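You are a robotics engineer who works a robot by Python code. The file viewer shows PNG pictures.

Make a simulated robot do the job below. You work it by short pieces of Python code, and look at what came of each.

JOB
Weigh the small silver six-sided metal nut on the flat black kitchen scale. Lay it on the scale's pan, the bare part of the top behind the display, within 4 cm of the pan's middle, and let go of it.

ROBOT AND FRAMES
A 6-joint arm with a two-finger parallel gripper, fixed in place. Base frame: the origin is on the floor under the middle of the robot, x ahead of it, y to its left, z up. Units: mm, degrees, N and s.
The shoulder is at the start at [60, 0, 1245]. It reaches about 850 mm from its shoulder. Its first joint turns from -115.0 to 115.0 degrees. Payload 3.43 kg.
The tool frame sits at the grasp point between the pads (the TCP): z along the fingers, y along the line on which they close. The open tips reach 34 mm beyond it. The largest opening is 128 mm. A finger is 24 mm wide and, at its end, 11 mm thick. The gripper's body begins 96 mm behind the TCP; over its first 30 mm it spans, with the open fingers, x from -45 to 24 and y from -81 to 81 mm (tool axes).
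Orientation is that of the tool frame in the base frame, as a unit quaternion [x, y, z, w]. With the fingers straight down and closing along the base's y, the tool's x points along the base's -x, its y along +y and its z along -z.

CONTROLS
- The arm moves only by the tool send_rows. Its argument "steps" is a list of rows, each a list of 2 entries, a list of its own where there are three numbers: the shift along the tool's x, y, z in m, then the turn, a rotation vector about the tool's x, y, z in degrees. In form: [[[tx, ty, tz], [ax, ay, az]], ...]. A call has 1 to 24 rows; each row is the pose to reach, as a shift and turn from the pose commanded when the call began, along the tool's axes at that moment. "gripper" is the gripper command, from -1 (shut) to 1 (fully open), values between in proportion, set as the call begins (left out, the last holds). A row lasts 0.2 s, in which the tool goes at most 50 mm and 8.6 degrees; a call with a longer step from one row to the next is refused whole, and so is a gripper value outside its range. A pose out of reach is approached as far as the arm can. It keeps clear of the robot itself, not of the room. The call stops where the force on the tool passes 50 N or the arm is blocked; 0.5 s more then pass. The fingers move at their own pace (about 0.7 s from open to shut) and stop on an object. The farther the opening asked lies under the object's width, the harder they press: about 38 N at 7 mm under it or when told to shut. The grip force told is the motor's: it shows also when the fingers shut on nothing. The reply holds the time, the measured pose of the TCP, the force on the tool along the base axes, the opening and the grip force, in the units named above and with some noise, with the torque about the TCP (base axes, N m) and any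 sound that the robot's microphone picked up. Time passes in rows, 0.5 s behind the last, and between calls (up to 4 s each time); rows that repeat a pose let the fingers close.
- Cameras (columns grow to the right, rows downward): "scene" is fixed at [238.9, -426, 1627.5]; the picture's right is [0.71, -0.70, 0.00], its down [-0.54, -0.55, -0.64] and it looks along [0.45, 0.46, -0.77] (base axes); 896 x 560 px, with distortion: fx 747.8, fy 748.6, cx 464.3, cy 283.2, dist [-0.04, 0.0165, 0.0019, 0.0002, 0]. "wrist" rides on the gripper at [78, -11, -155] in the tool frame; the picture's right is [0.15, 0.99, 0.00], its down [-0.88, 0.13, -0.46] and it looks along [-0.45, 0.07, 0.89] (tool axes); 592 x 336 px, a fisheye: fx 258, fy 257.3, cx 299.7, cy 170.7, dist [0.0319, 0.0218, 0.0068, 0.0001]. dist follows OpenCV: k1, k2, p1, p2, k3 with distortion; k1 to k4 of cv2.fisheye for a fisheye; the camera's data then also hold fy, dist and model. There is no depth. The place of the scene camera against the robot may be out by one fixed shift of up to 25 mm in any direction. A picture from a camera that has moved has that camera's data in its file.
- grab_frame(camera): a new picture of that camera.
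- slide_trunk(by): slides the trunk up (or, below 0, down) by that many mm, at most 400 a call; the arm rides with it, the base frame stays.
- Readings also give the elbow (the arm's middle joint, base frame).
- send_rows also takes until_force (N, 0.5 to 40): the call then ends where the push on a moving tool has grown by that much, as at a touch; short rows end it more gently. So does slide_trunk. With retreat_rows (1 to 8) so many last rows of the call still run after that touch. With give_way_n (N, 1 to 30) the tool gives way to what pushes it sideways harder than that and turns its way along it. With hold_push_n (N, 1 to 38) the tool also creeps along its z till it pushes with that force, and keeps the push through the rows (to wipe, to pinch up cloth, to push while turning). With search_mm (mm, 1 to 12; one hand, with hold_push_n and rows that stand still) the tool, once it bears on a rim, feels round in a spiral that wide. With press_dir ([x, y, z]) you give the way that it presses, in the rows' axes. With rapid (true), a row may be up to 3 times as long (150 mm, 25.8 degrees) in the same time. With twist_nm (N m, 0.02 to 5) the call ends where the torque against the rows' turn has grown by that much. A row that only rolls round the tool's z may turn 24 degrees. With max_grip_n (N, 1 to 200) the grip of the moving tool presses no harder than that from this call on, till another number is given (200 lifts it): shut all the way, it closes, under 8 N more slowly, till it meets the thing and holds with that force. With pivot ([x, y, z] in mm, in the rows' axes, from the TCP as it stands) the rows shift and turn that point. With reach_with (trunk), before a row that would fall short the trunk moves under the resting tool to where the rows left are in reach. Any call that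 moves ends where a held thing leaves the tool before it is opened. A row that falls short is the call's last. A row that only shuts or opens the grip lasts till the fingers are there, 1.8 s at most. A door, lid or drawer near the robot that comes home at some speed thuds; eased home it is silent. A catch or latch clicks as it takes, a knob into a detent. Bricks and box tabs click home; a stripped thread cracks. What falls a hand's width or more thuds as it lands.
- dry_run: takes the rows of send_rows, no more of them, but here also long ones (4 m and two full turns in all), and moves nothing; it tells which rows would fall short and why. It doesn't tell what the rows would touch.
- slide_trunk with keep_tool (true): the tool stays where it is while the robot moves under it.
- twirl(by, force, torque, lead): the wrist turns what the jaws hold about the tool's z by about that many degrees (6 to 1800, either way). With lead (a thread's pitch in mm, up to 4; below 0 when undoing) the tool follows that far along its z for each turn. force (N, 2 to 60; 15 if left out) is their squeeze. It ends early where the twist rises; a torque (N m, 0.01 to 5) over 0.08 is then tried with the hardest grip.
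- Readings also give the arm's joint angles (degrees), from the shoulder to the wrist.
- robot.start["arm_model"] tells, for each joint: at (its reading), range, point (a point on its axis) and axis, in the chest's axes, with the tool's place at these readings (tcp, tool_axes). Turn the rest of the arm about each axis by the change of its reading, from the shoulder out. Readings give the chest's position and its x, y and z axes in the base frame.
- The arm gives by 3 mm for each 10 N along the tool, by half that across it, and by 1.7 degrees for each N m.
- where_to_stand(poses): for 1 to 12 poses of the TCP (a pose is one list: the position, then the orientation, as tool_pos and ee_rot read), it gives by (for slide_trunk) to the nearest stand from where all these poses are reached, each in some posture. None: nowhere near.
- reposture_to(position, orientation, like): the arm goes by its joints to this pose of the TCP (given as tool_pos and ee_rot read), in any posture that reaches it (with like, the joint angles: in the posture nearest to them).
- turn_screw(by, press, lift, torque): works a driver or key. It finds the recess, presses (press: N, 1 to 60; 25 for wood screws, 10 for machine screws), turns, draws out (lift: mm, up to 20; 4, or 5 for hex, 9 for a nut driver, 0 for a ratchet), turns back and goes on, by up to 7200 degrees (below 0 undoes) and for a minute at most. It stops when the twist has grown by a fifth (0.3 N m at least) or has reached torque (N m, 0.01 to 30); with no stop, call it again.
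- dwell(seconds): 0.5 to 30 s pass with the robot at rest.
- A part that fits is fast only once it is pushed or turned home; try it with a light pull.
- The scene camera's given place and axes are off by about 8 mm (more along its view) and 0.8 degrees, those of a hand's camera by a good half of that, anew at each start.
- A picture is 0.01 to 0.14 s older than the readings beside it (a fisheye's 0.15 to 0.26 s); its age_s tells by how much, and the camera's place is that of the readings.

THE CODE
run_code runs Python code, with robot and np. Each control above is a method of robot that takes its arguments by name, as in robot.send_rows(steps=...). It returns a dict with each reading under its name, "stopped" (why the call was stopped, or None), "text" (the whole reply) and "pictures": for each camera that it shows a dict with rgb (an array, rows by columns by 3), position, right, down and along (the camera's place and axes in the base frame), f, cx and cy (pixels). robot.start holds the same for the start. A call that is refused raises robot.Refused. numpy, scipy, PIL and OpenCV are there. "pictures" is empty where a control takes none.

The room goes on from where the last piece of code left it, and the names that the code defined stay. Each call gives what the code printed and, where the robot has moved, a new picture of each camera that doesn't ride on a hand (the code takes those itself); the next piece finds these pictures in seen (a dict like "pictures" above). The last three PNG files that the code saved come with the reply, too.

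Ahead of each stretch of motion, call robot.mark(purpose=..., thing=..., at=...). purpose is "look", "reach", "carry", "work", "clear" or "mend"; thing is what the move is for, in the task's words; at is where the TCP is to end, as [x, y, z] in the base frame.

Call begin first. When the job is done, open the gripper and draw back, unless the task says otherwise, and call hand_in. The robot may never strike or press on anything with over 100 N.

Request:
begin()

```text
The code runs in /workdir/runs/start0.
clock: 0.0
tool_pos: [443.3, 131.5, 1095.6]
ee_rot: [-0.001, 1.0, 0.0, 0.001]
force: [1.3, -0.7, 0.4]
wrist_torque: [0.01, -0.01, 0.03]
width: 128.0
finger_force: 0.2
joint angles: [-18.9, 22.3, 0.0, 106.0, 0.0, 51.7, 18.9]
elbow: [199.3, 48.7, 1504.4]
trunk travel left (down, up): [-925.0, 65.0]
chest position: [-0.3, 0.3, 1245.6]
chest axes: [[1.0, 0.0004, 0.0], [-0.0004, 1.0, 0.0], [0.0, 0.0, 1.0]]
at 0 s; pictures: scene
```

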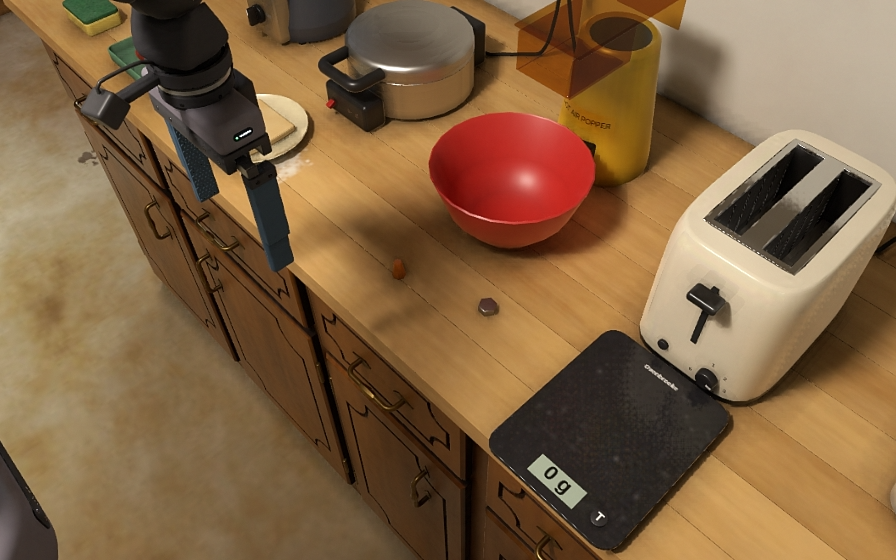

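```python
from PIL import Image
import cv2
print(robot.start.keys())
print({k:v for k,v in robot.start.items() if k not in('pictures',)})
s=robot.grab_frame(camera='scene'); w=robot.grab_frame(camera='wrist')
print(s.keys())
S=s['pictures']['scene']; W=w['pictures']['wrist']
for P in (S,W): print({k:v for k,v in P.items() if k!='rgb'})
Image.fromarray(S['rgb']).crop((360,220,560,360)).resize((1200,840),Image.BICUBIC).save('s_crop.png')
Image.fromarray(W['rgb']).resize((1184,672),Image.BICUBIC).save('w.png')
Image.fromarray(S['rgb']).resize((1792,1120),Image.BICUBIC).save('s.png')
```

```text
dict_keys(['stopped', 'text', 'clock', 'tool_pos', 'ee_rot', 'force', 'wrist_torque', 'width', 'finger_force', 'joint angles', 'elbow', 'trunk travel left (down, up)', 'chest position', 'chest axes', 'pictures', 'arm_model'])
{'stopped': None, 'text': 'clock: 0.0\ntool_pos: [443.3, 131.5, 1095.6]\nee_rot: [-0.001, 1.0, 0.0, 0.001]\nforce: [1.3, -0.7, 0.4]\nwrist_torque: [0.01, -0.01, 0.03]\nwidth: 128.0\nfinger_force: 0.2\njoint angles: [-18.9, 22.3, 0.0, 106.0, 0.0, 51.7, 18.9]\nelbow: [199.3, 48.7, 1504.4]\ntrunk travel left (down, up): [-925.0, 65.0]\nchest position: [-0.3, 0.3, 1245.6]\nchest axes: [[1.0, 0.0004, 0.0], [-0.0004, 1.0, 0.0], [0.0, 0.0, 1.0]]', 'clock': 0.0, 'tool_pos': [443.3, 131.5, 1095.6], 'ee_rot': [-0.001, 1.0, 0.0, 0.001], 'force': [1.3, -0.7, 0.4], 'wrist_torque': [0.01, -0.01, 0.03], 'width': 128.0, 'finger_force': 0.2, 'joint angles': [-18.9, 22.3, 0.0, 106.0, 0.0, 51.7, 18.9], 'elbow': [199.3, 48.7, 1504.4], 'trunk travel left (down, up)': [-925.0, 65.0], 'chest position': [-0.3, 0.3, 1245.6], 'chest axes': [[1.0, 0.0004, 0.0], [-0.0004, 1.0, 0.0], [0.0, 0.0, 1.0]], 'arm_model': {'at': [-18.91, 22.32, 0.0, 106.02, 0.0, 51.66, 18.89], 'range': [[-112.0, 112.0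], [-18.0, 155.0], [0.0, 0.0], [2.0, 147.0], [-164.0, 164.0], [-115.0, 115.0], [-172.0, 172.0]], 'point': [[60.0, 0.0, -100.0], [60.0, 0.0, 0.0], [92.0, 11.0, 82.4], [197.3, 47.1, 261.5], [289.8, 78.7, 228.8], [442.7, 131.1, 101.0], [442.7, 131.1, 31.0]], 'axis': [[0.0, 0.0, -1.0], [-0.3241, 0.946, 0.0], [0.0, 0.0, 0.0], [-0.3241, 0.946, 0.0], [0.742, 0.2542, -0.6203], [-0.3242, 0.946, 0.0], [0.0001, 0.0, -1.0]], 'slides': [False, False, False, False, False, False, False], 'tcp': [442.7, 131.1, -150.0], 'tool_axes': [[-1.0, -0.0005, -0.0001], [-0.0005, 1.0, 0.0], [0.0001, 0.0, -1.0]]}}
dict_keys(['stopped', 'text', 'taken', 'pictures'])
{'position': array([ 238.9, -426. , 1627.5]), 'right': array([ 0.7149, -0.6992,  0.    ]), 'down': array([-0.5382, -0.5503, -0.6383]), 'along': array([ 0.4463,  0.4564, -0.7698]), 'f': 747.8, 'cx': 464.3, 'cy': 283.2, 'fy': 748.6, 'dist': array([-0.04  ,  0.0165,  0.0019,  0.0002,  0.    ]), 'model': 'radial', 'age_s': 0.065}
{'position': array([ 365.9,  119.1, 1250.3]), 'right': array([-1.474e-01,  9.891e-01,  5.000e-04]), 'down': array([0.8805, 0.131 , 0.4556]), 'along': array([ 0.4505,  0.0675, -0.8902]), 'f': 258.0, 'cx': 299.7, 'cy': 170.7, 'fy': 257.3, 'dist': array([0.0319, 0.0218, 0.0068, 0.0001]), 'model': 'fisheye', 'age_s': 0.201}
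at 0 s; pictures: s_crop.png, w.png, s.png
```

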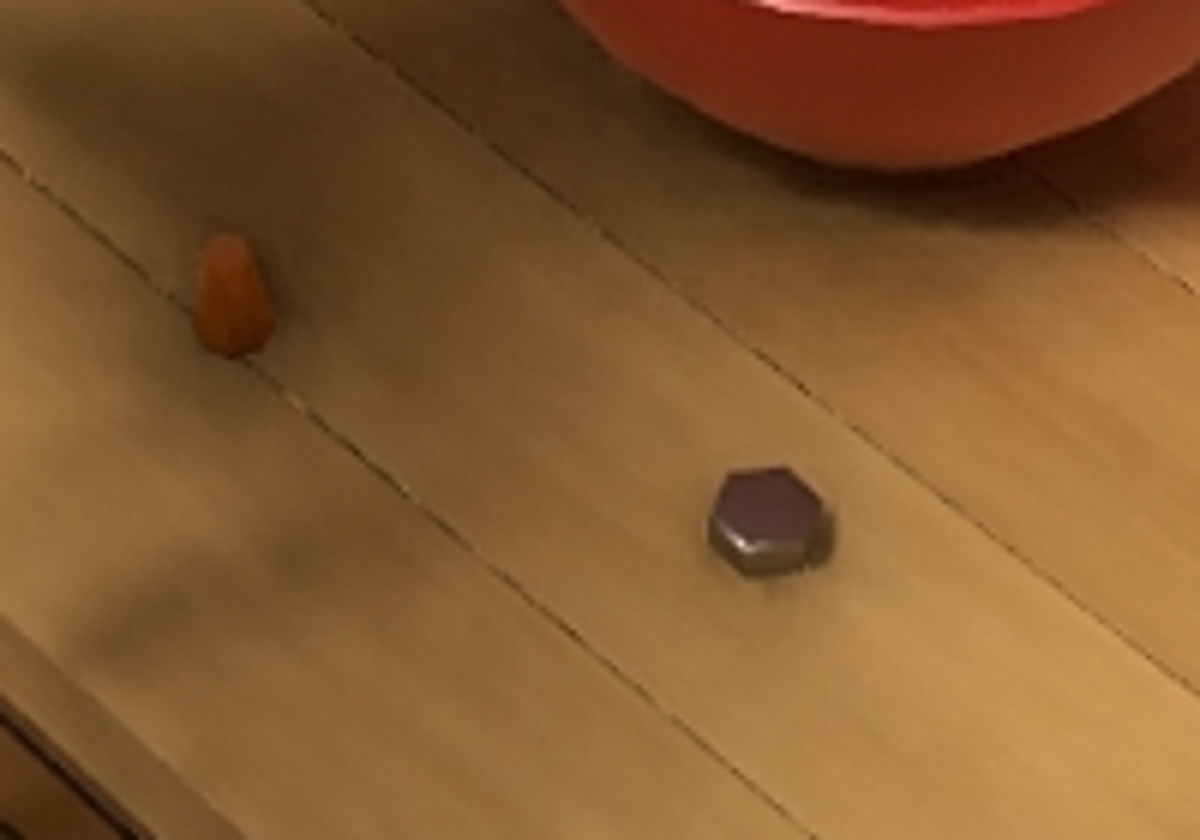

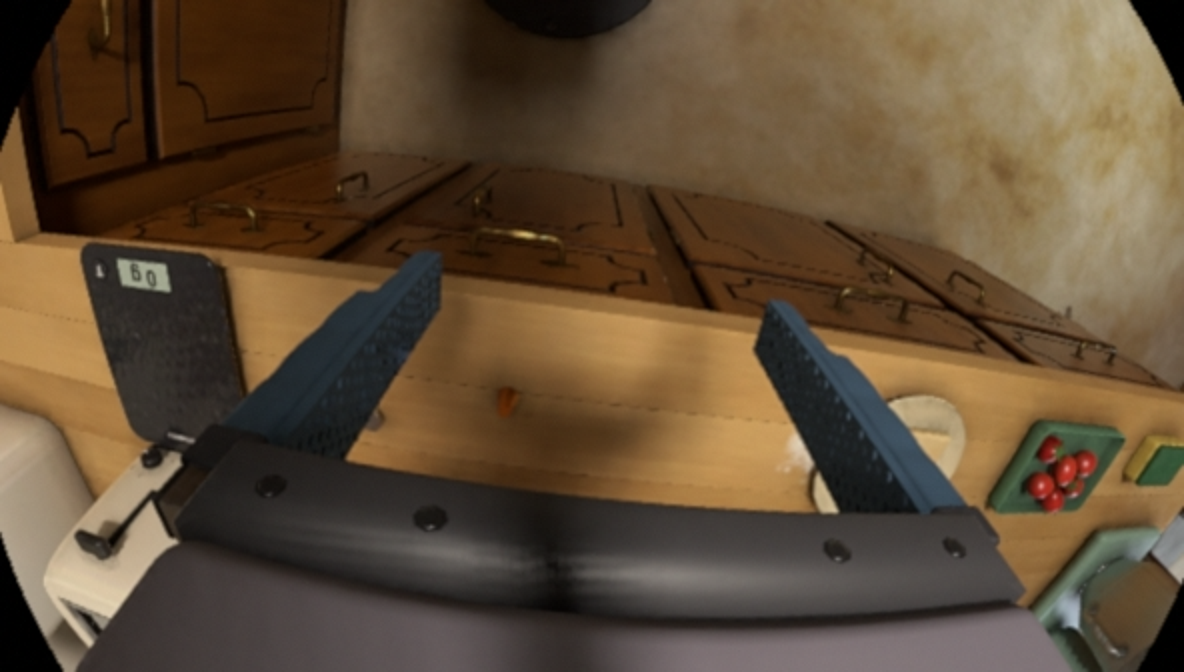

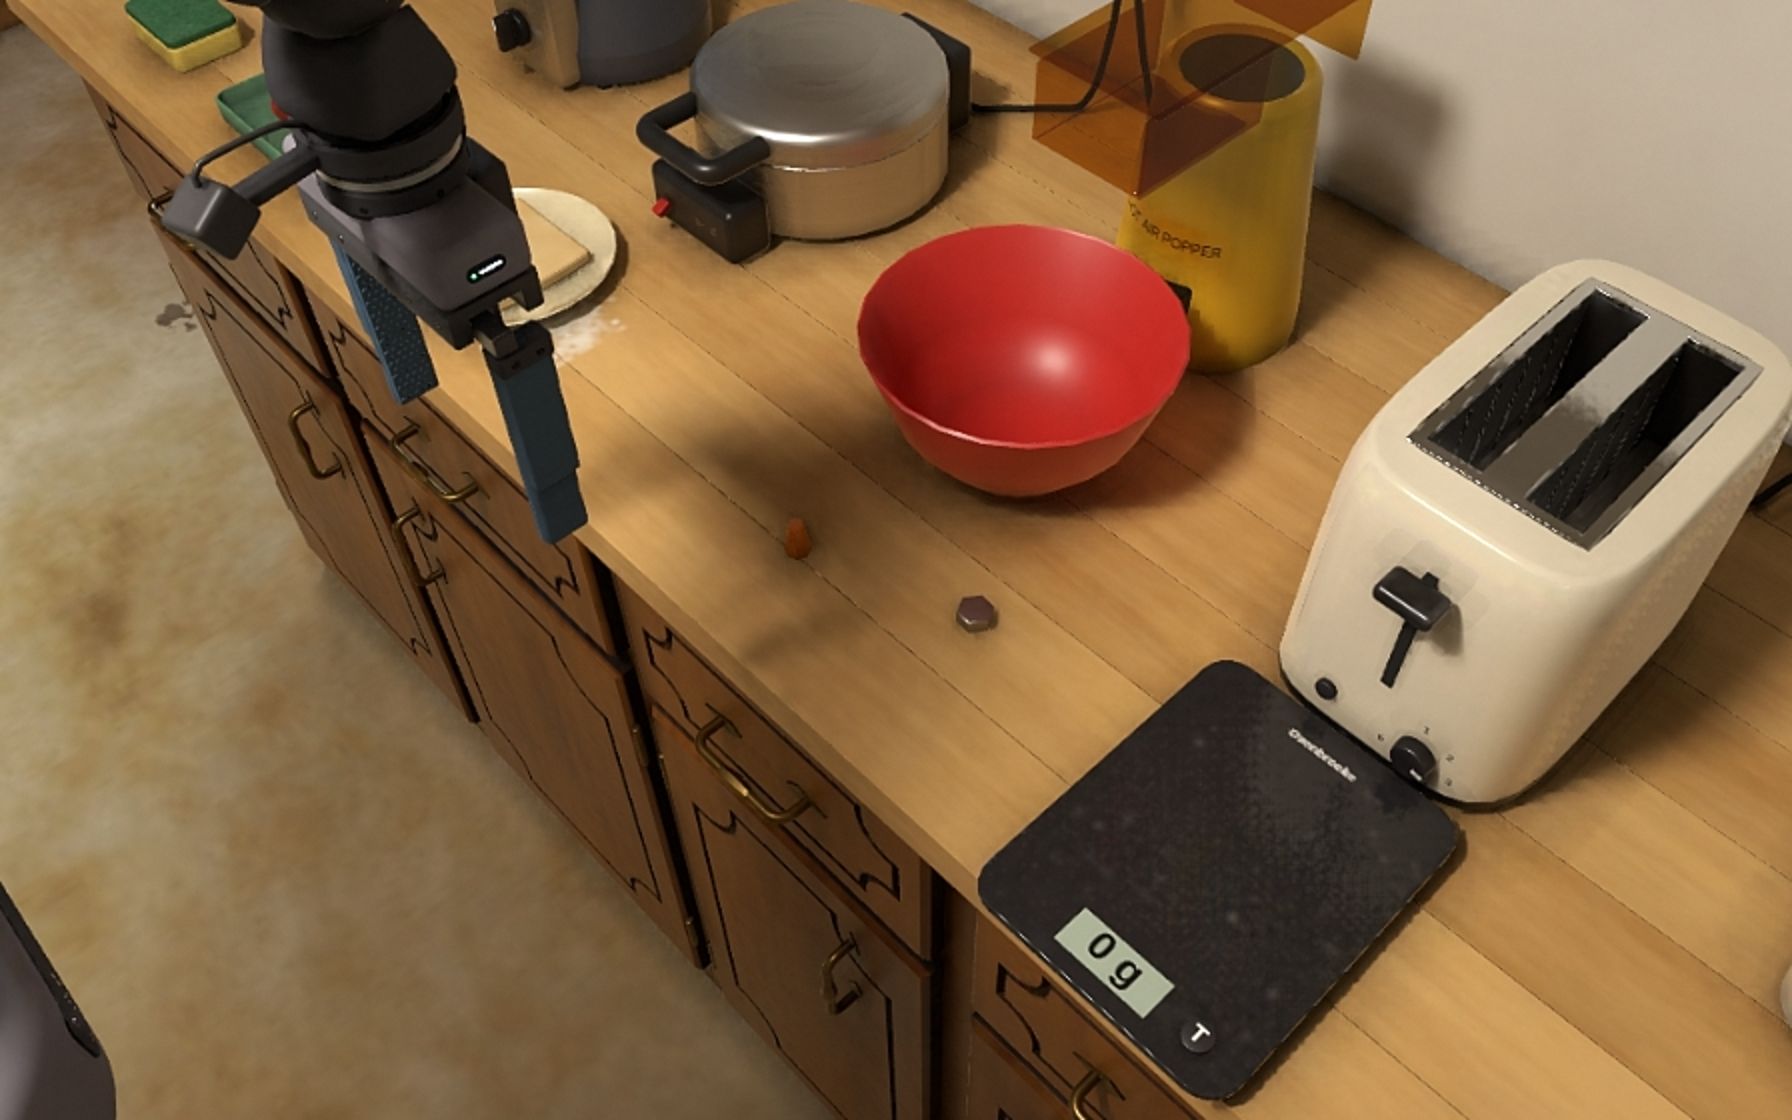

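```python
from scipy.spatial.transform import Rotation as Rot
def Kof(P): return np.array([[P['f'],0,P['cx']],[0,P['fy'],P['cy']],[0,0,1.]])
def Rof(P):
    M=np.array([P['right'],P['down'],P['along']]).T
    u,_,vt=np.linalg.svd(M); return u@vt
def ray(P,uv):
    p=np.array([[uv]],float)
    if P['model']=='fisheye': n=cv2.fisheye.undistortPoints(p,Kof(P),np.array(P['dist'],float))[0,0]
    else: n=cv2.undistortPoints(p,Kof(P),np.array(P['dist'],float))[0,0]
    d=Rof(P)@np.array([n[0],n[1],1]); return np.array(P['position'],float),d/np.linalg.norm(d)
def proj(P,X):
    X=np.atleast_2d(np.array(X,float)); c=(X-P['position'])@Rof(P)
    if P['model']=='fisheye': return cv2.fisheye.projectPoints(c[None],np.zeros(3),np.zeros(3),Kof(P),np.array(P['dist'],float))[0].reshape(-1,2)
    return cv2.projectPoints(c,np.zeros(3),np.zeros(3),Kof(P),np.array(P['dist'],float))[0].reshape(-1,2)
def onz(P,uv,z):
    o,d=ray(P,uv); return o+d*(z-o[2])/d[2]
def tri(rs):
    A=np.zeros((3,3));b=np.zeros(3)
    for o,d in rs:
        M=np.eye(3)-np.outer(d,d);A+=M;b+=M@o
    X=np.linalg.solve(A,b)
    return X,[round(float(np.linalg.norm(np.cross(X-o,d))),1) for o,d in rs]
def crop(P,box,k,name):
    im=Image.fromarray(P['rgb']).crop(box); im=im.resize((im.width*k,im.height*k),Image.BICUBIC); im.save(name)
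np.set_printoptions(precision=1,suppress=True)
crop(W,(20,100,160,240),7,'a.png'); crop(W,(160,160,300,240),8,'b.png'); crop(S,(470,310,750,560),4,'c.png')
```

```text
at 0 s; pictures: a.png, b.png, c.png
```

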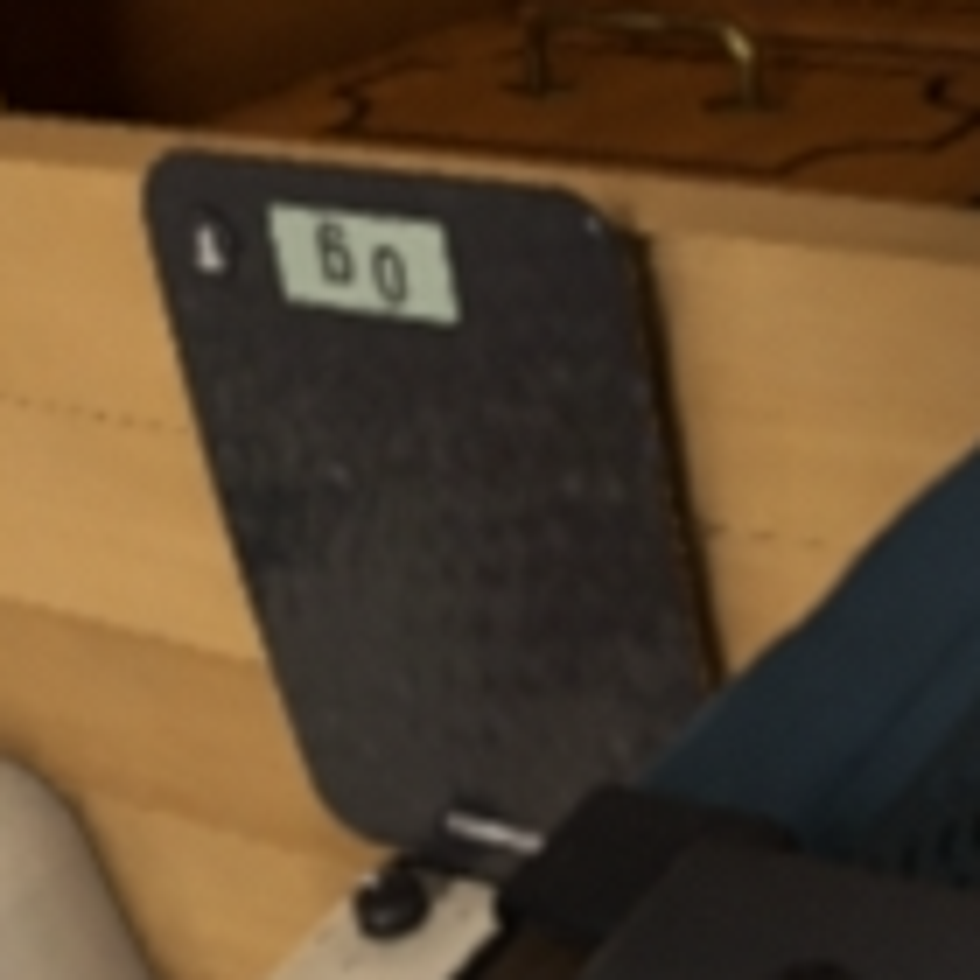

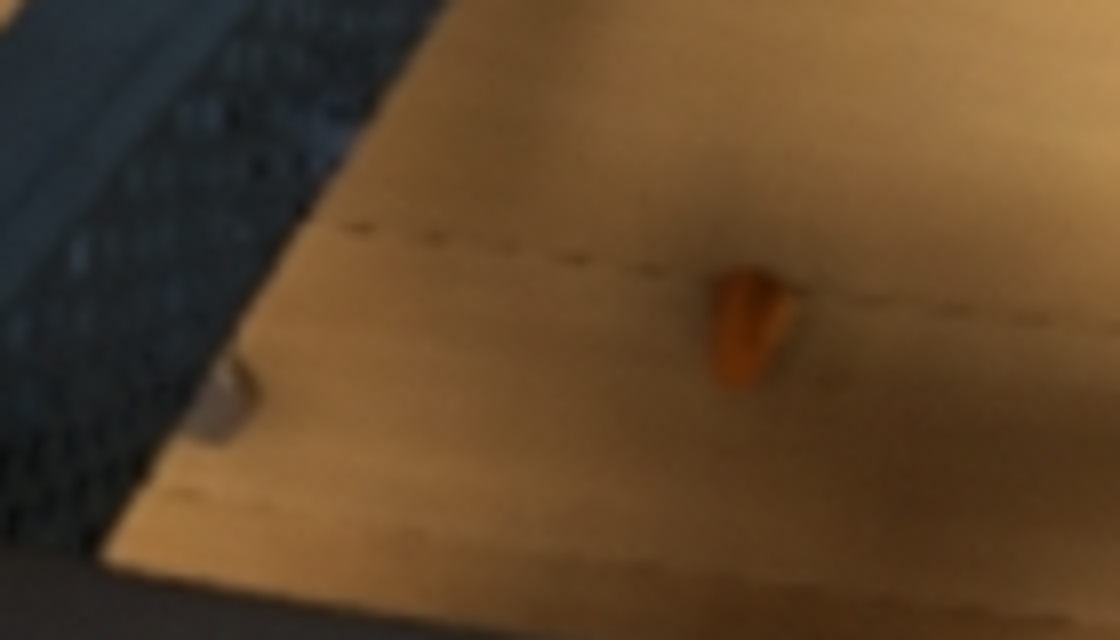

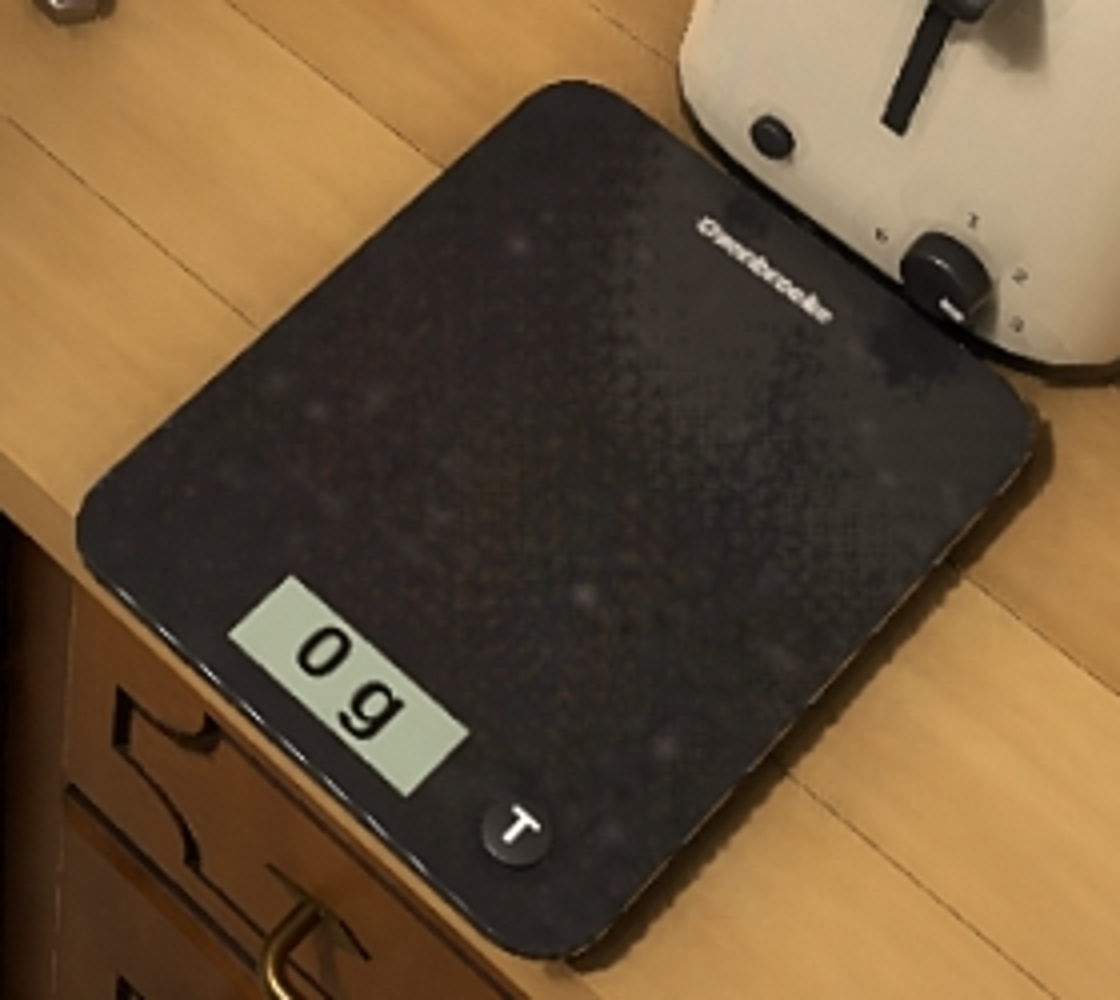

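```python
def c2(box,k,p): return (box[0]+(p[0]+.5)/k-.5, box[1]+(p[1]+.5)/k-.5)
A=lambda p:c2((20,100),7,p); B=lambda p:c2((160,160),8,p); C=lambda p:c2((470,310),4,p); D=lambda p:c2((360,220),6,p)
pairs={'disp back-left':(C((291,575)),A((460,325))),'disp front-left':(C((228,635)),A((442,223))),'disp front-right':(C((408,796)),A((268,205))),'disp back-right':(C((470,733)),A((288,298))),
'T':(C((519,824)),A((208,250))),'almond':(D((233,298)),B((748,325))),'nut':(D((767,505)),B((212,408))),
'finger?':((281,266),(215,132))}
for k,(a,b) in pairs.items():
    print(k,tri([ray(S,a),ray(W,b)]))
for z in (900,910,920,930):
    print(z,onz(S,D((767,505)),z),onz(W,B((212,408)),z))
# finger tips
for y in (-64,64,-75,75):
  for x in (-12,12):
    X=np.array([443.3+x,131.5+y,1095.6-34]); print(X,proj(S,X)*2,proj(W,X)*2)
```

```text
disp back-left (array([ 544.4, -226.6,  918.3]), [3.2, 3.2])
disp front-left (array([ 519. , -226.6,  918.3]), [4.4, 4.4])
disp front-right (array([ 518.3, -287.2,  920.5]), [4.3, 4.3])
disp back-right (array([ 542.9, -287.3,  920.2]), [3.5, 3.5])
T (array([ 531.1, -311.4,  923.7]), [4.1, 4.1])
almond (array([612. ,  78.4, 901. ]), [3.6, 3.6])
nut (array([652.9, -41.5, 903.5]), [2.8, 2.8])
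finger? (array([ 447. ,   59. , 1053.9]), [6.5, 6.5])
900 [658.1 -38.2 900. ] [652.2 -42.9 900. ]
910 [652.3 -43.6 910. ] [644.  -38.2 910. ]
920 [646.6 -48.9 920. ] [635.8 -33.6 920. ]
930 [640.8 -54.2 930. ] [627.6 -29.  930. ]
[ 431.3   67.5 1061.6] [[514.4 538.8]] [[443.7 251.6]]
[ 455.3   67.5 1061.6] [[553.8 513.7]] [[442.1 307.2]]
[ 431.3  195.5 1061.6] [[380.3 410.9]] [[761.7 296.2]]
[ 455.3  195.5 1061.6] [[418.5 389.3]] [[746.4 347.9]]
[ 431.3   56.5 1061.6] [[526.9 550.8]] [[417.1 248.6]]
[ 455.3   56.5 1061.6] [[566.5 525.3]] [[416.7 304. ]]
[ 431.3  206.5 1061.6] [[369.7 400.8]] [[786.1 300.3]]
[ 455.3  206.5 1061.6] [[407.8 379.4]] [[769.9 351.2]]
at 0 s; pictures: none, as the robot has not moved
```

```python
ims=[robot.grab_frame(camera='scene')['pictures']['scene']['rgb'].astype(float) for i in range(6)]
Sm=dict(S); Sm['rgb']=np.mean(ims,0).astype(np.uint8)
crop(Sm,(470,290,506,324),25,'a.png')
# rectified top views
def topview(P,z,x0,x1,y0,y1,res,name):
    xs=np.arange(x1,x0,-res); ys=np.arange(y1,y0,-res)
    X,Y=np.meshgrid(xs,ys,indexing='ij')
    uv=proj(P,np.c_[X.ravel(),Y.ravel(),np.full(X.size,z)]).reshape(X.shape+(2,)).astype(np.float32)
    im=cv2.remap(P['rgb'],uv[...,0],uv[...,1],cv2.INTER_CUBIC)
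    step=10 if (x1-x0)<120 else 50
    for x in range(int(np.ceil(x0/step)*step),int(x1),step):
        r=int((x1-x)/res); cv2.line(im,(0,r),(12,r),(0,255,0),1); cv2.putText(im,str(x),(14,r+4),0,0.45,(0,255,0),1)
    for y in range(int(np.ceil(y0/step)*step),int(y1),step):
        c=int((y1-y)/res); cv2.line(im,(c,0),(c,12),(0,255,0),1); cv2.putText(im,str(y),(c-14,26),0,0.45,(0,255,0),1)
    Image.fromarray(im).save(name); return im
topview(Sm,908,620,690,-80,-10,0.1,'b.png')
topview(Sm,920,470,800,-400,-100,0.35,'c.png');
```

```text
at 0 s; pictures: a.png, b.png, c.png
```

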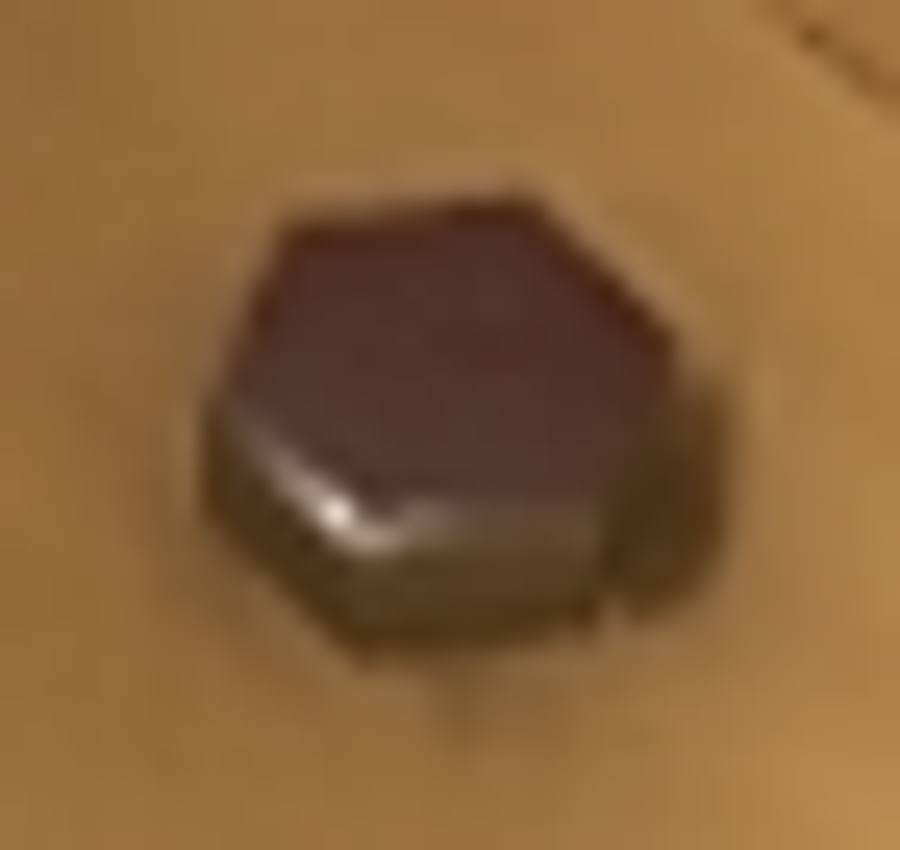

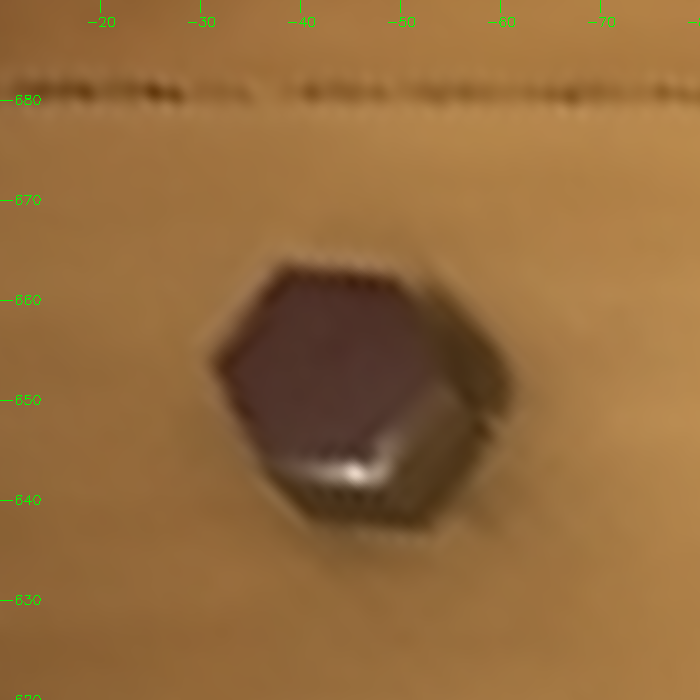

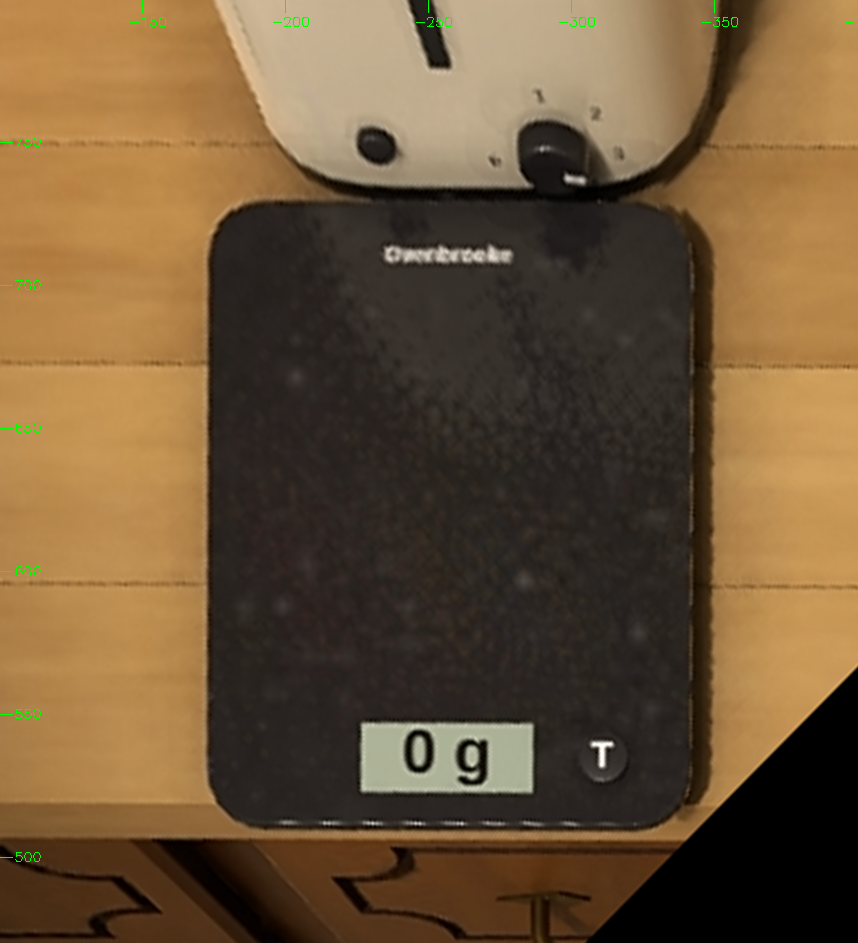

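```python
print('bowl',onz(S,(512,167),990),onz(S,(430,167),990),onz(S,(512,222),990))
R0=Rot.from_quat([0,1,0,0])
def Ryaw(a): return Rot.from_euler('z',a,degrees=True)*R0
last=robot.start
def pose(r): return np.array(r['tool_pos'],float),Rot.from_quat(r['ee_rot'])
def rows_from(p0,r0,poses):
    return [[(r0.inv().apply(np.array(p)-p0)/1000).tolist(),np.degrees((r0.inv()*r).as_rotvec()).tolist()] for p,r in poses]
def ease(t): return 0.5-0.5*np.cos(np.pi*t)
def bez(pts,t):
    pts=[np.array(p,float) for p in pts]
    while len(pts)>1: pts=[a*(1-t)+b*t for a,b in zip(pts[:-1],pts[1:])]
    return pts[0]
def path(pts,r0,r1,n):
    ts=np.linspace(0,1,400); c=np.array([bez(pts,t) for t in ts]); L=np.r_[0,np.cumsum(np.linalg.norm(np.diff(c,axis=0),axis=1))]
    rv=(r0.inv()*r1).as_rotvec(); out=[]
    for i in range(1,n+1):
        e=ease(i/n); out.append((bez(pts,np.interp(e*L[-1],L,ts)),r0*Rot.from_rotvec(rv*e)))
    return out
p0,r0=pose(last)
goal=np.array([648,-42,1000.])
rows=rows_from(p0,r0,path([p0,[630,-27,1085],goal],r0,Ryaw(25),12))
print(robot.dry_run(steps=rows)['text'])
robot.mark(purpose='reach',thing='small silver six-sided metal nut',at=goal.tolist())
last=robot.send_rows(steps=rows,gripper=-0.25); print(last['text'])
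cmd=(goal,Ryaw(25))
W1=robot.grab_frame(camera='wrist')['pictures']['wrist']
crop(W1,(0,0,592,336),2,'w.png')
print(proj(W1,[650,-42,908]))
```

```text
bowl [786.3  46.8 990. ] [711.6 119.8 990. ] [715.1 -20.2 990. ]
every row is in reach
clock: 3.0
tool_pos: [647.1, -42.5, 998.7]
ee_rot: [-0.217, 0.976, 0.002, -0.002]
force: [-0.5, -0.2, -0.1]
wrist_torque: [0.0, 0.02, -0.02]
width: 47.9
finger_force: 0.0
joint angles: [4.2, 69.9, 0.0, 38.9, 0.0, 71.5, -29.2]
elbow: [348.0, -22.0, 1315.1]
joints allow a turn about the tool's z of: [200.0, -140.0]
trunk travel left (down, up): [-925.0, 65.0]
chest position: [-0.4, 0.4, 1245.6]
chest axes: [[1.0, 0.0, 0.0001], [0.0, 1.0, -0.0001], [-0.0001, 0.0001, 1.0]]
[[297.1 132.1]]
at 3 s; pictures: scene, w.png
```

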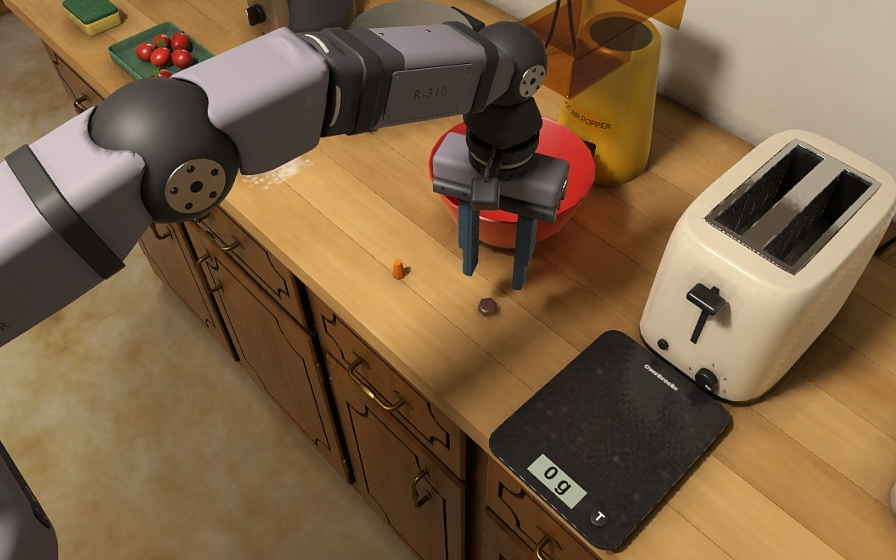

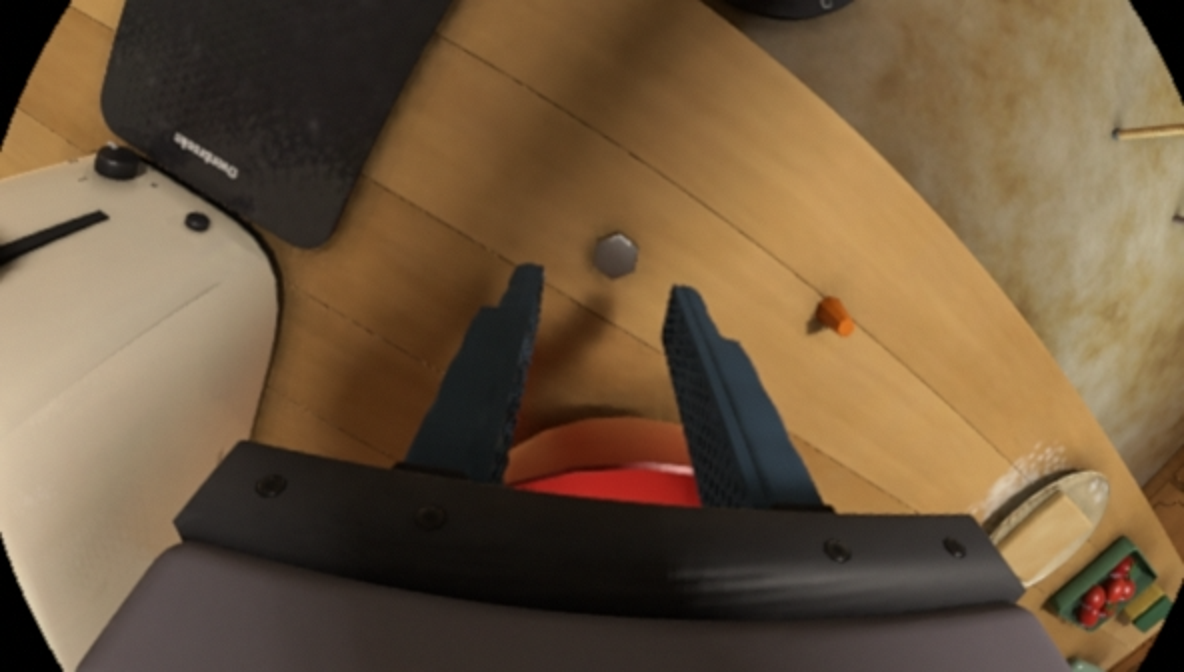

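```python
ws=[robot.grab_frame(camera='wrist')['pictures']['wrist'] for i in range(5)]
W1=dict(ws[-1]); W1['rgb']=np.mean([w['rgb'] for w in ws],0).astype(np.uint8); W1['position']=np.mean([w['position'] for w in ws],0)
for k in('right','down','along'): W1[k]=np.mean([w[k] for w in ws],0)
S1=dict(seen['scene']); S1['rgb']=np.mean([robot.grab_frame(camera='scene')['pictures']['scene']['rgb'] for i in range(4)],0).astype(np.uint8)
crop(W1,(245,105,365,185),10,'a.png'); crop(W1,(395,135,445,180),16,'b.png'); crop(S1,(380,230,550,330),7,'c.png')
print(W1['position'],[w['position'] for w in ws])
```

```text
[ 581.   -85.4 1154.5] [array([ 581. ,  -85.4, 1154.5]), array([ 581. ,  -85.4, 1154.5]), array([ 581. ,  -85.4, 1154.5]), array([ 581. ,  -85.4, 1154.5]), array([ 581. ,  -85.4, 1154.5])]
at 3 s; pictures: a.png, b.png, c.png
```

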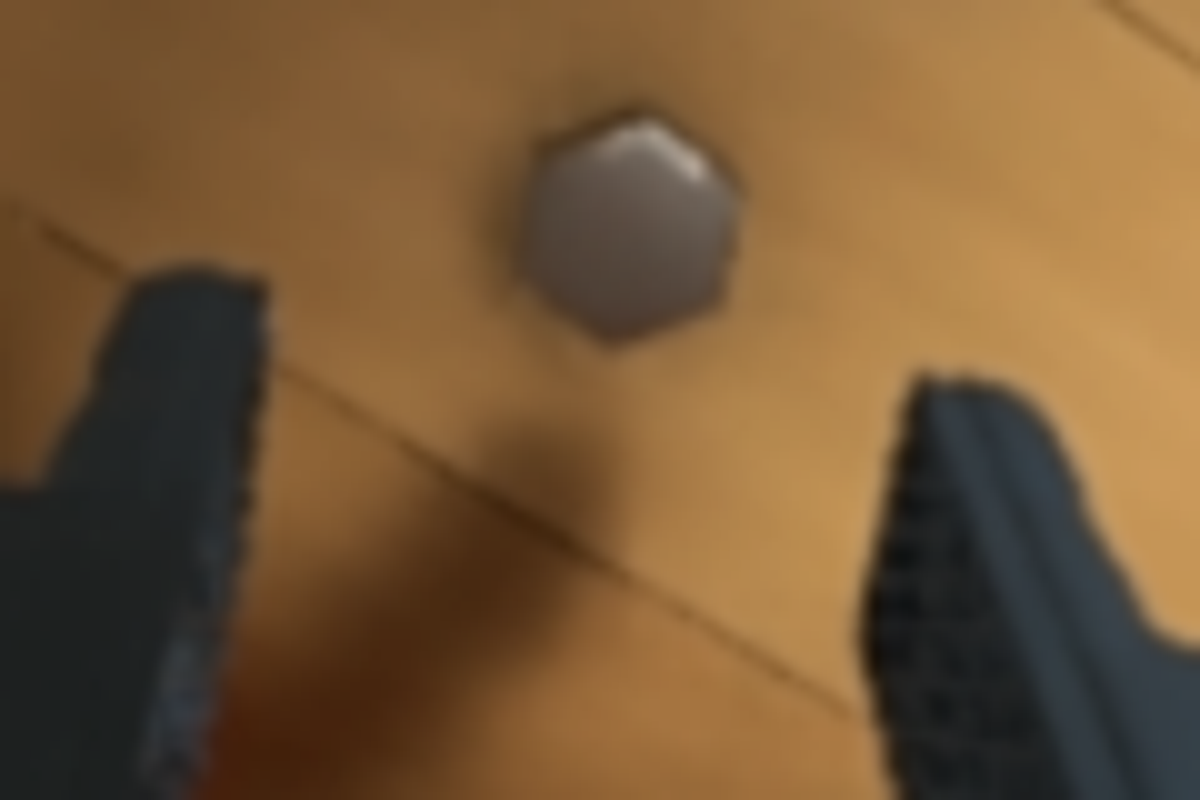

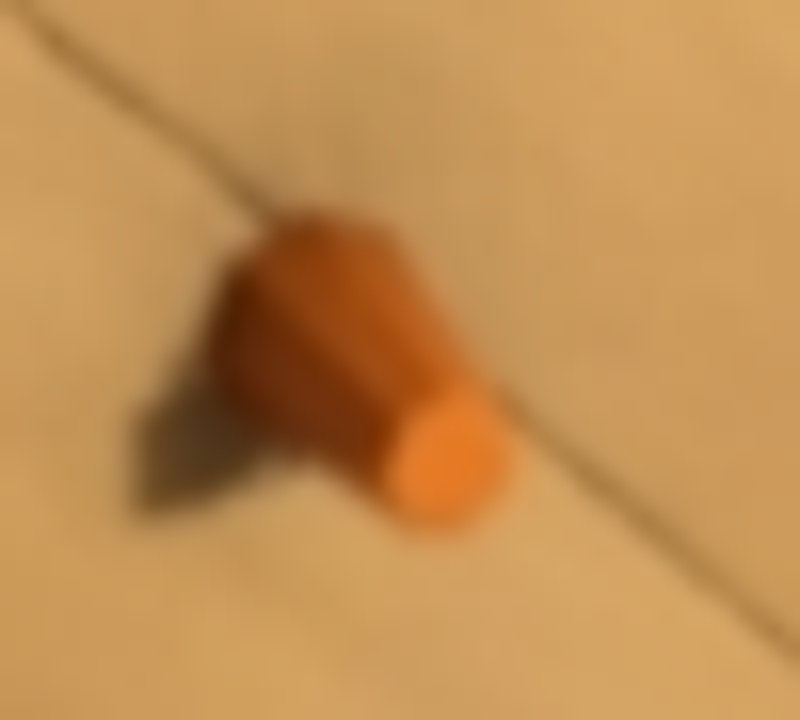

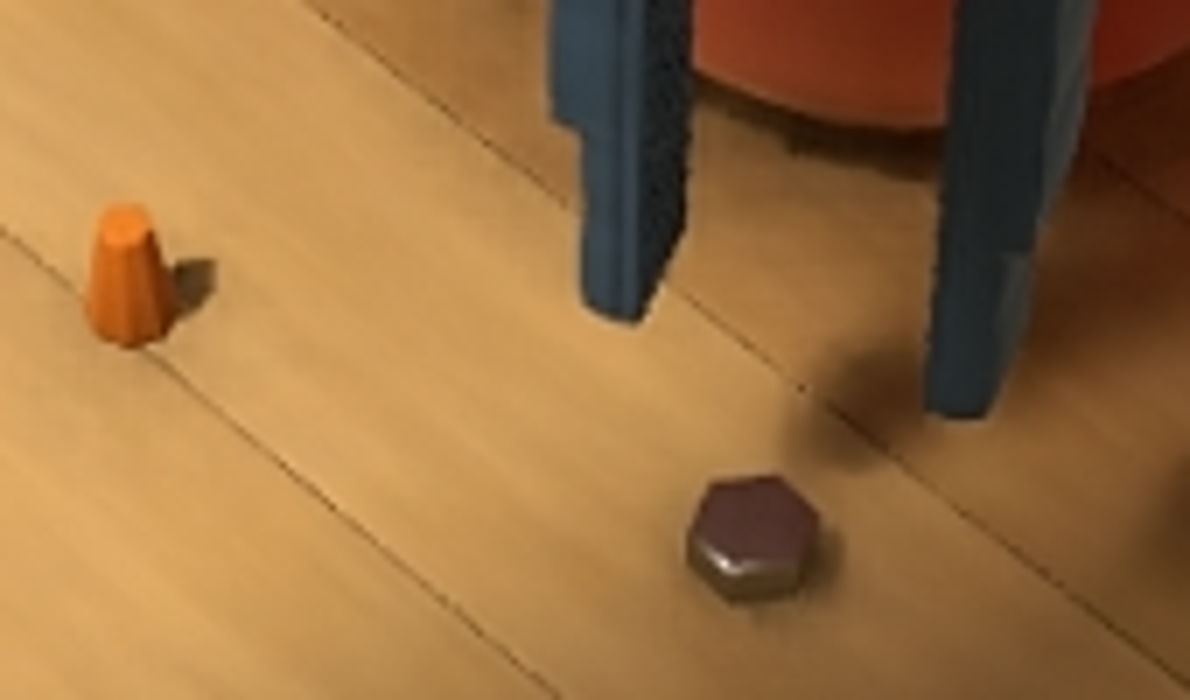

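```python
from scipy.optimize import least_squares
E=lambda p:c2((245,105),10,p); F=lambda p:c2((395,135),16,p); G=lambda p:c2((380,230),7,p); H=lambda p:c2((0,0),2,p); N=lambda p:c2((470,290),25,p)
T0=pose(robot.start); T1=pose(last)
def adj(P,x):
    Q=dict(P); R=Rof(P); Q['position']=P['position']+R@x[:3]; R2=R@Rot.from_rotvec(np.radians(x[3:6])).as_matrix()
    Q['right'],Q['down'],Q['along']=R2.T; return Q
views={'S':(S,0),'W':(W,1),'W1':(W1,1)}
tp=lambda T,v:T[0]+T[1].apply(v)
known=[('W1',tp(T1,[12,-24,34]),E((268,283))),('W1',tp(T1,[12,24,34]),E((925,378))),('W1',tp(T1,[-12,24,34]),E((865,630))),
('S',tp(T1,[12,24,34]),G((640,324))),('S',tp(T1,[-12,24,34]),G((688,230))),('S',tp(T1,[12,-24,34]),G((925,413))),
('W',tp(T0,[12,-64,34]),H((440,254))),('W',tp(T0,[-12,-64,34]),H((440,308))),('W',tp(T0,[12,64,34]),H((770,301))),('W',tp(T0,[-12,64,34]),H((755,349))),
('S',tp(T0,[12,64,34]),H((403,404))),('S',tp(T0,[-12,64,34]),H((438,387)))]
pts={k:[('S',a),('W',b)] for k,(a,b) in pairs.items() if k.startswith('disp') or k=='T'}
pts['nut']=[('S',N((445,365))),('W1',E((630,232))),('W',B((212,408)))]
pts['wiretop']=[('S',G((125,225))),('W1',F((450,462))),('W',B((738,368)))]
pts['logo']=[('S',C((765,270))),('W1',H((206,155)))]
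pts['button']=[('S',C((771,136))),('W1',H((197,221)))]
names=list(pts)
X0=np.array([tri([ray(views[v][0],uv) for v,uv in pts[k]])[0] for k in names]); print(dict(zip(names,X0)))
print('wrist only',tri([ray(W1,E((630,232))),ray(W,B((212,408)))]),tri([ray(W1,F((450,462))),ray(W,B((738,368)))]))
def res(x,show=False):
    cams={k:adj(P,x[6*i:6*i+6]) for k,(P,i) in views.items()}
    X=x[12:].reshape(-1,3); r=[x[:3]/12,x[3:6]/0.6,x[6:9]/3.5,x[9:12]/0.4]
    for v,Xk,uv in known:
        e=proj(cams[v],Xk)[0]-uv; r.append(e/1.3)
        if show: print(v,e)
    for k,Xk in zip(names,X):
        for v,uv in pts[k]:
            e=proj(cams[v],Xk)[0]-uv; r.append(e/0.8)
            if show: print(k,v,e)
    zs=[X[names.index(k),2] for k in names if k.startswith('disp') or k=='logo']; r.append((np.array(zs)-np.mean(zs))/0.7)
    return np.concatenate(r)
sol=least_squares(res,np.r_[np.zeros(12),X0.ravel()]); res(sol.x,True)
print(sol.x[:12]); 
cov=np.linalg.inv(sol.jac.T@sol.jac); sd=np.sqrt(np.diag(cov))
for i,k in enumerate(names): print(k,sol.x[12+3*i:15+3*i],sd[12+3*i:15+3*i])
Sa=adj(Sm,sol.x[:6]); W1a=adj(W1,sol.x[6:12])
zn=sol.x[12+3*names.index('nut')+2]
topview(W1a,zn,615,685,-70,0,0.1,'a.png');
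```

```text
{'disp back-left': array([ 544.4, -226.6,  918.3]), 'disp front-left': array([ 519. , -226.6,  918.3]), 'disp front-right': array([ 518.3, -287.2,  920.5]), 'disp back-right': array([ 542.9, -287.3,  920.2]), 'T': array([ 531.1, -311.4,  923.7]), 'nut': array([645.9, -39.6, 908.8]), 'wiretop': array([603.1,  77.3, 927.1]), 'logo': array([ 708.6, -256. ,  915.8]), 'button': array([ 733.3, -235.9,  935.9])}
wrist only (array([639.5, -36.6, 914.5]), [0.8, 0.8]) (array([598.5,  79.9, 929.2]), [0.1, 0.1])
W1 [ 0.4 -0. ]
W1 [-2.6 -0.7]
W1 [-2.7  1.8]
S [0.4 0.4]
S [ 0.7 -0.7]
S [-0.9 -0.8]
W [ 2.2 -1.1]
W [1.4 0.6]
W [ 0.8 -1.9]
W [0.3 0.6]
S [-0.9  1.1]
S [ 0.6 -1.2]
disp back-left S [ 0.2 -0.3]
disp back-left W [ 0.  -0.6]
disp front-left S [-0.1  0.1]
disp front-left W [-0.   0.3]
disp front-right S [-0.   0.2]
disp front-right W [0.3 0.3]
disp back-right S [ 0.1 -0. ]
disp back-right W [ 0.3 -0.2]
T S [-0.1  0.1]
T W [-0.   0.2]
nut S [-0.1  0.2]
nut W1 [0.  0.4]
nut W [-0.4 -0.3]
wiretop S [0.4 0.2]
wiretop W1 [ 0.3 -0.1]
wiretop W [0.2 0.2]
logo S [-0.3 -0.3]
logo W1 [-0.4 -0.1]
button S [-0.1  0.1]
button W1 [-0.1  0.1]
[-8.   2.   1.3 -0.  -0.2 -0.1 -3.1 -1.   6.2 -0.1  0.3  0. ]
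disp back-left [ 539.3 -219.3  917.1] [1.4 1.4 2.5]
disp front-left [ 514.8 -219.4  917.1] [1.4 1.4 2.5]
disp front-right [ 515.  -279.8  917.3] [1.5 1.5 2.5]
disp back-right [ 538.9 -279.8  917.2] [1.6 1.5 2.5]
T [ 527.6 -304.   920.8] [1.7 1.5 3.1]
nut [641.9 -37.2 908.5] [1.  1.  2.4]
wiretop [600.8  79.6 924. ] [0.9 1.2 1.9]
logo [ 703.  -249.   916.9] [1.4 1.2 2.4]
button [ 726.4 -229.1  937.3] [1.6 1.2 2.4]
at 3 s; pictures: a.png
```

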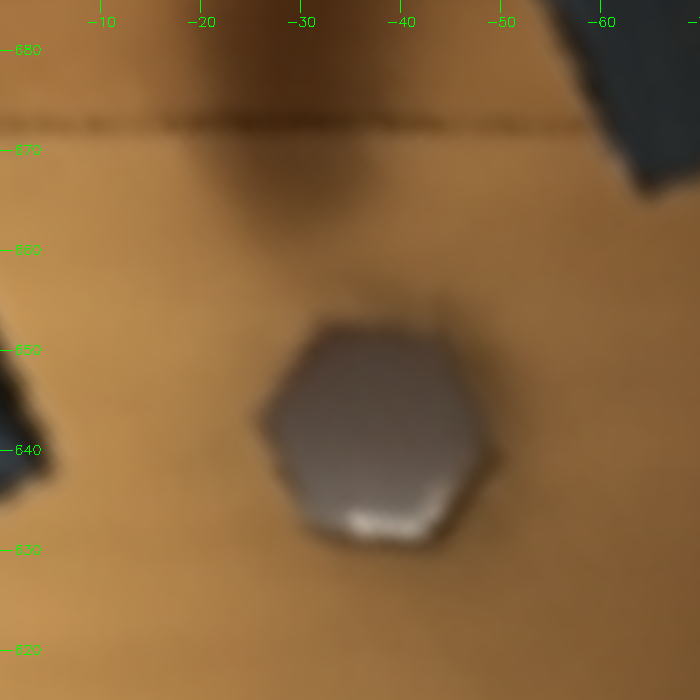

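```python
def move(goal,r1,n,via=(),**kw):
    global cmd,last
    p0,r0=cmd; goal=np.array(goal,float)
    rows=rows_from(p0,r0,path([p0,*via,goal],r0,r1,n))
    last=robot.send_rows(steps=rows,**kw); print(last['text'])
    cmd=(goal,r1) if not last['stopped'] else (pose(last)[0],r1)
robot.mark(purpose='reach',thing='small silver six-sided metal nut',at=[642,-37,936])
move([642.6,-36.8,949],Ryaw(25),6,via=[[642.6,-36.8,985]])
W2=robot.grab_frame(camera='wrist')['pictures']['wrist']
crop(W2,(245,105,365,185),10,'a.png')
S2=robot.grab_frame(camera='scene')['pictures']['scene']; crop(S2,(430,250,550,340),9,'b.png')
W2a=adj(W2,sol.x[6:12]); print((proj(W2a,[641.9,-37.2,908.5])-[245,105]+.5)*10)
```

```text
clock: 4.6
tool_pos: [639.8, -36.9, 947.8]
ee_rot: [-0.216, 0.976, 0.001, -0.003]
force: [-0.4, 0.6, -0.5]
wrist_torque: [0.0, 0.01, 0.0]
width: 47.9
finger_force: 0.1
joint angles: [3.7, 73.3, 0.0, 42.1, 0.0, 64.9, -28.7]
elbow: [353.9, -21.4, 1295.0]
joints allow a turn about the tool's z of: [200.0, -140.0]
trunk travel left (down, up): [-925.0, 65.0]
chest position: [-0.2, 0.3, 1245.6]
chest axes: [[1.0, 0.0, -0.0001], [0.0, 1.0, 0.0], [0.0001, 0.0, 1.0]]
[[573.  444.9]]
at 5 s; pictures: scene, a.png, b.png
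```

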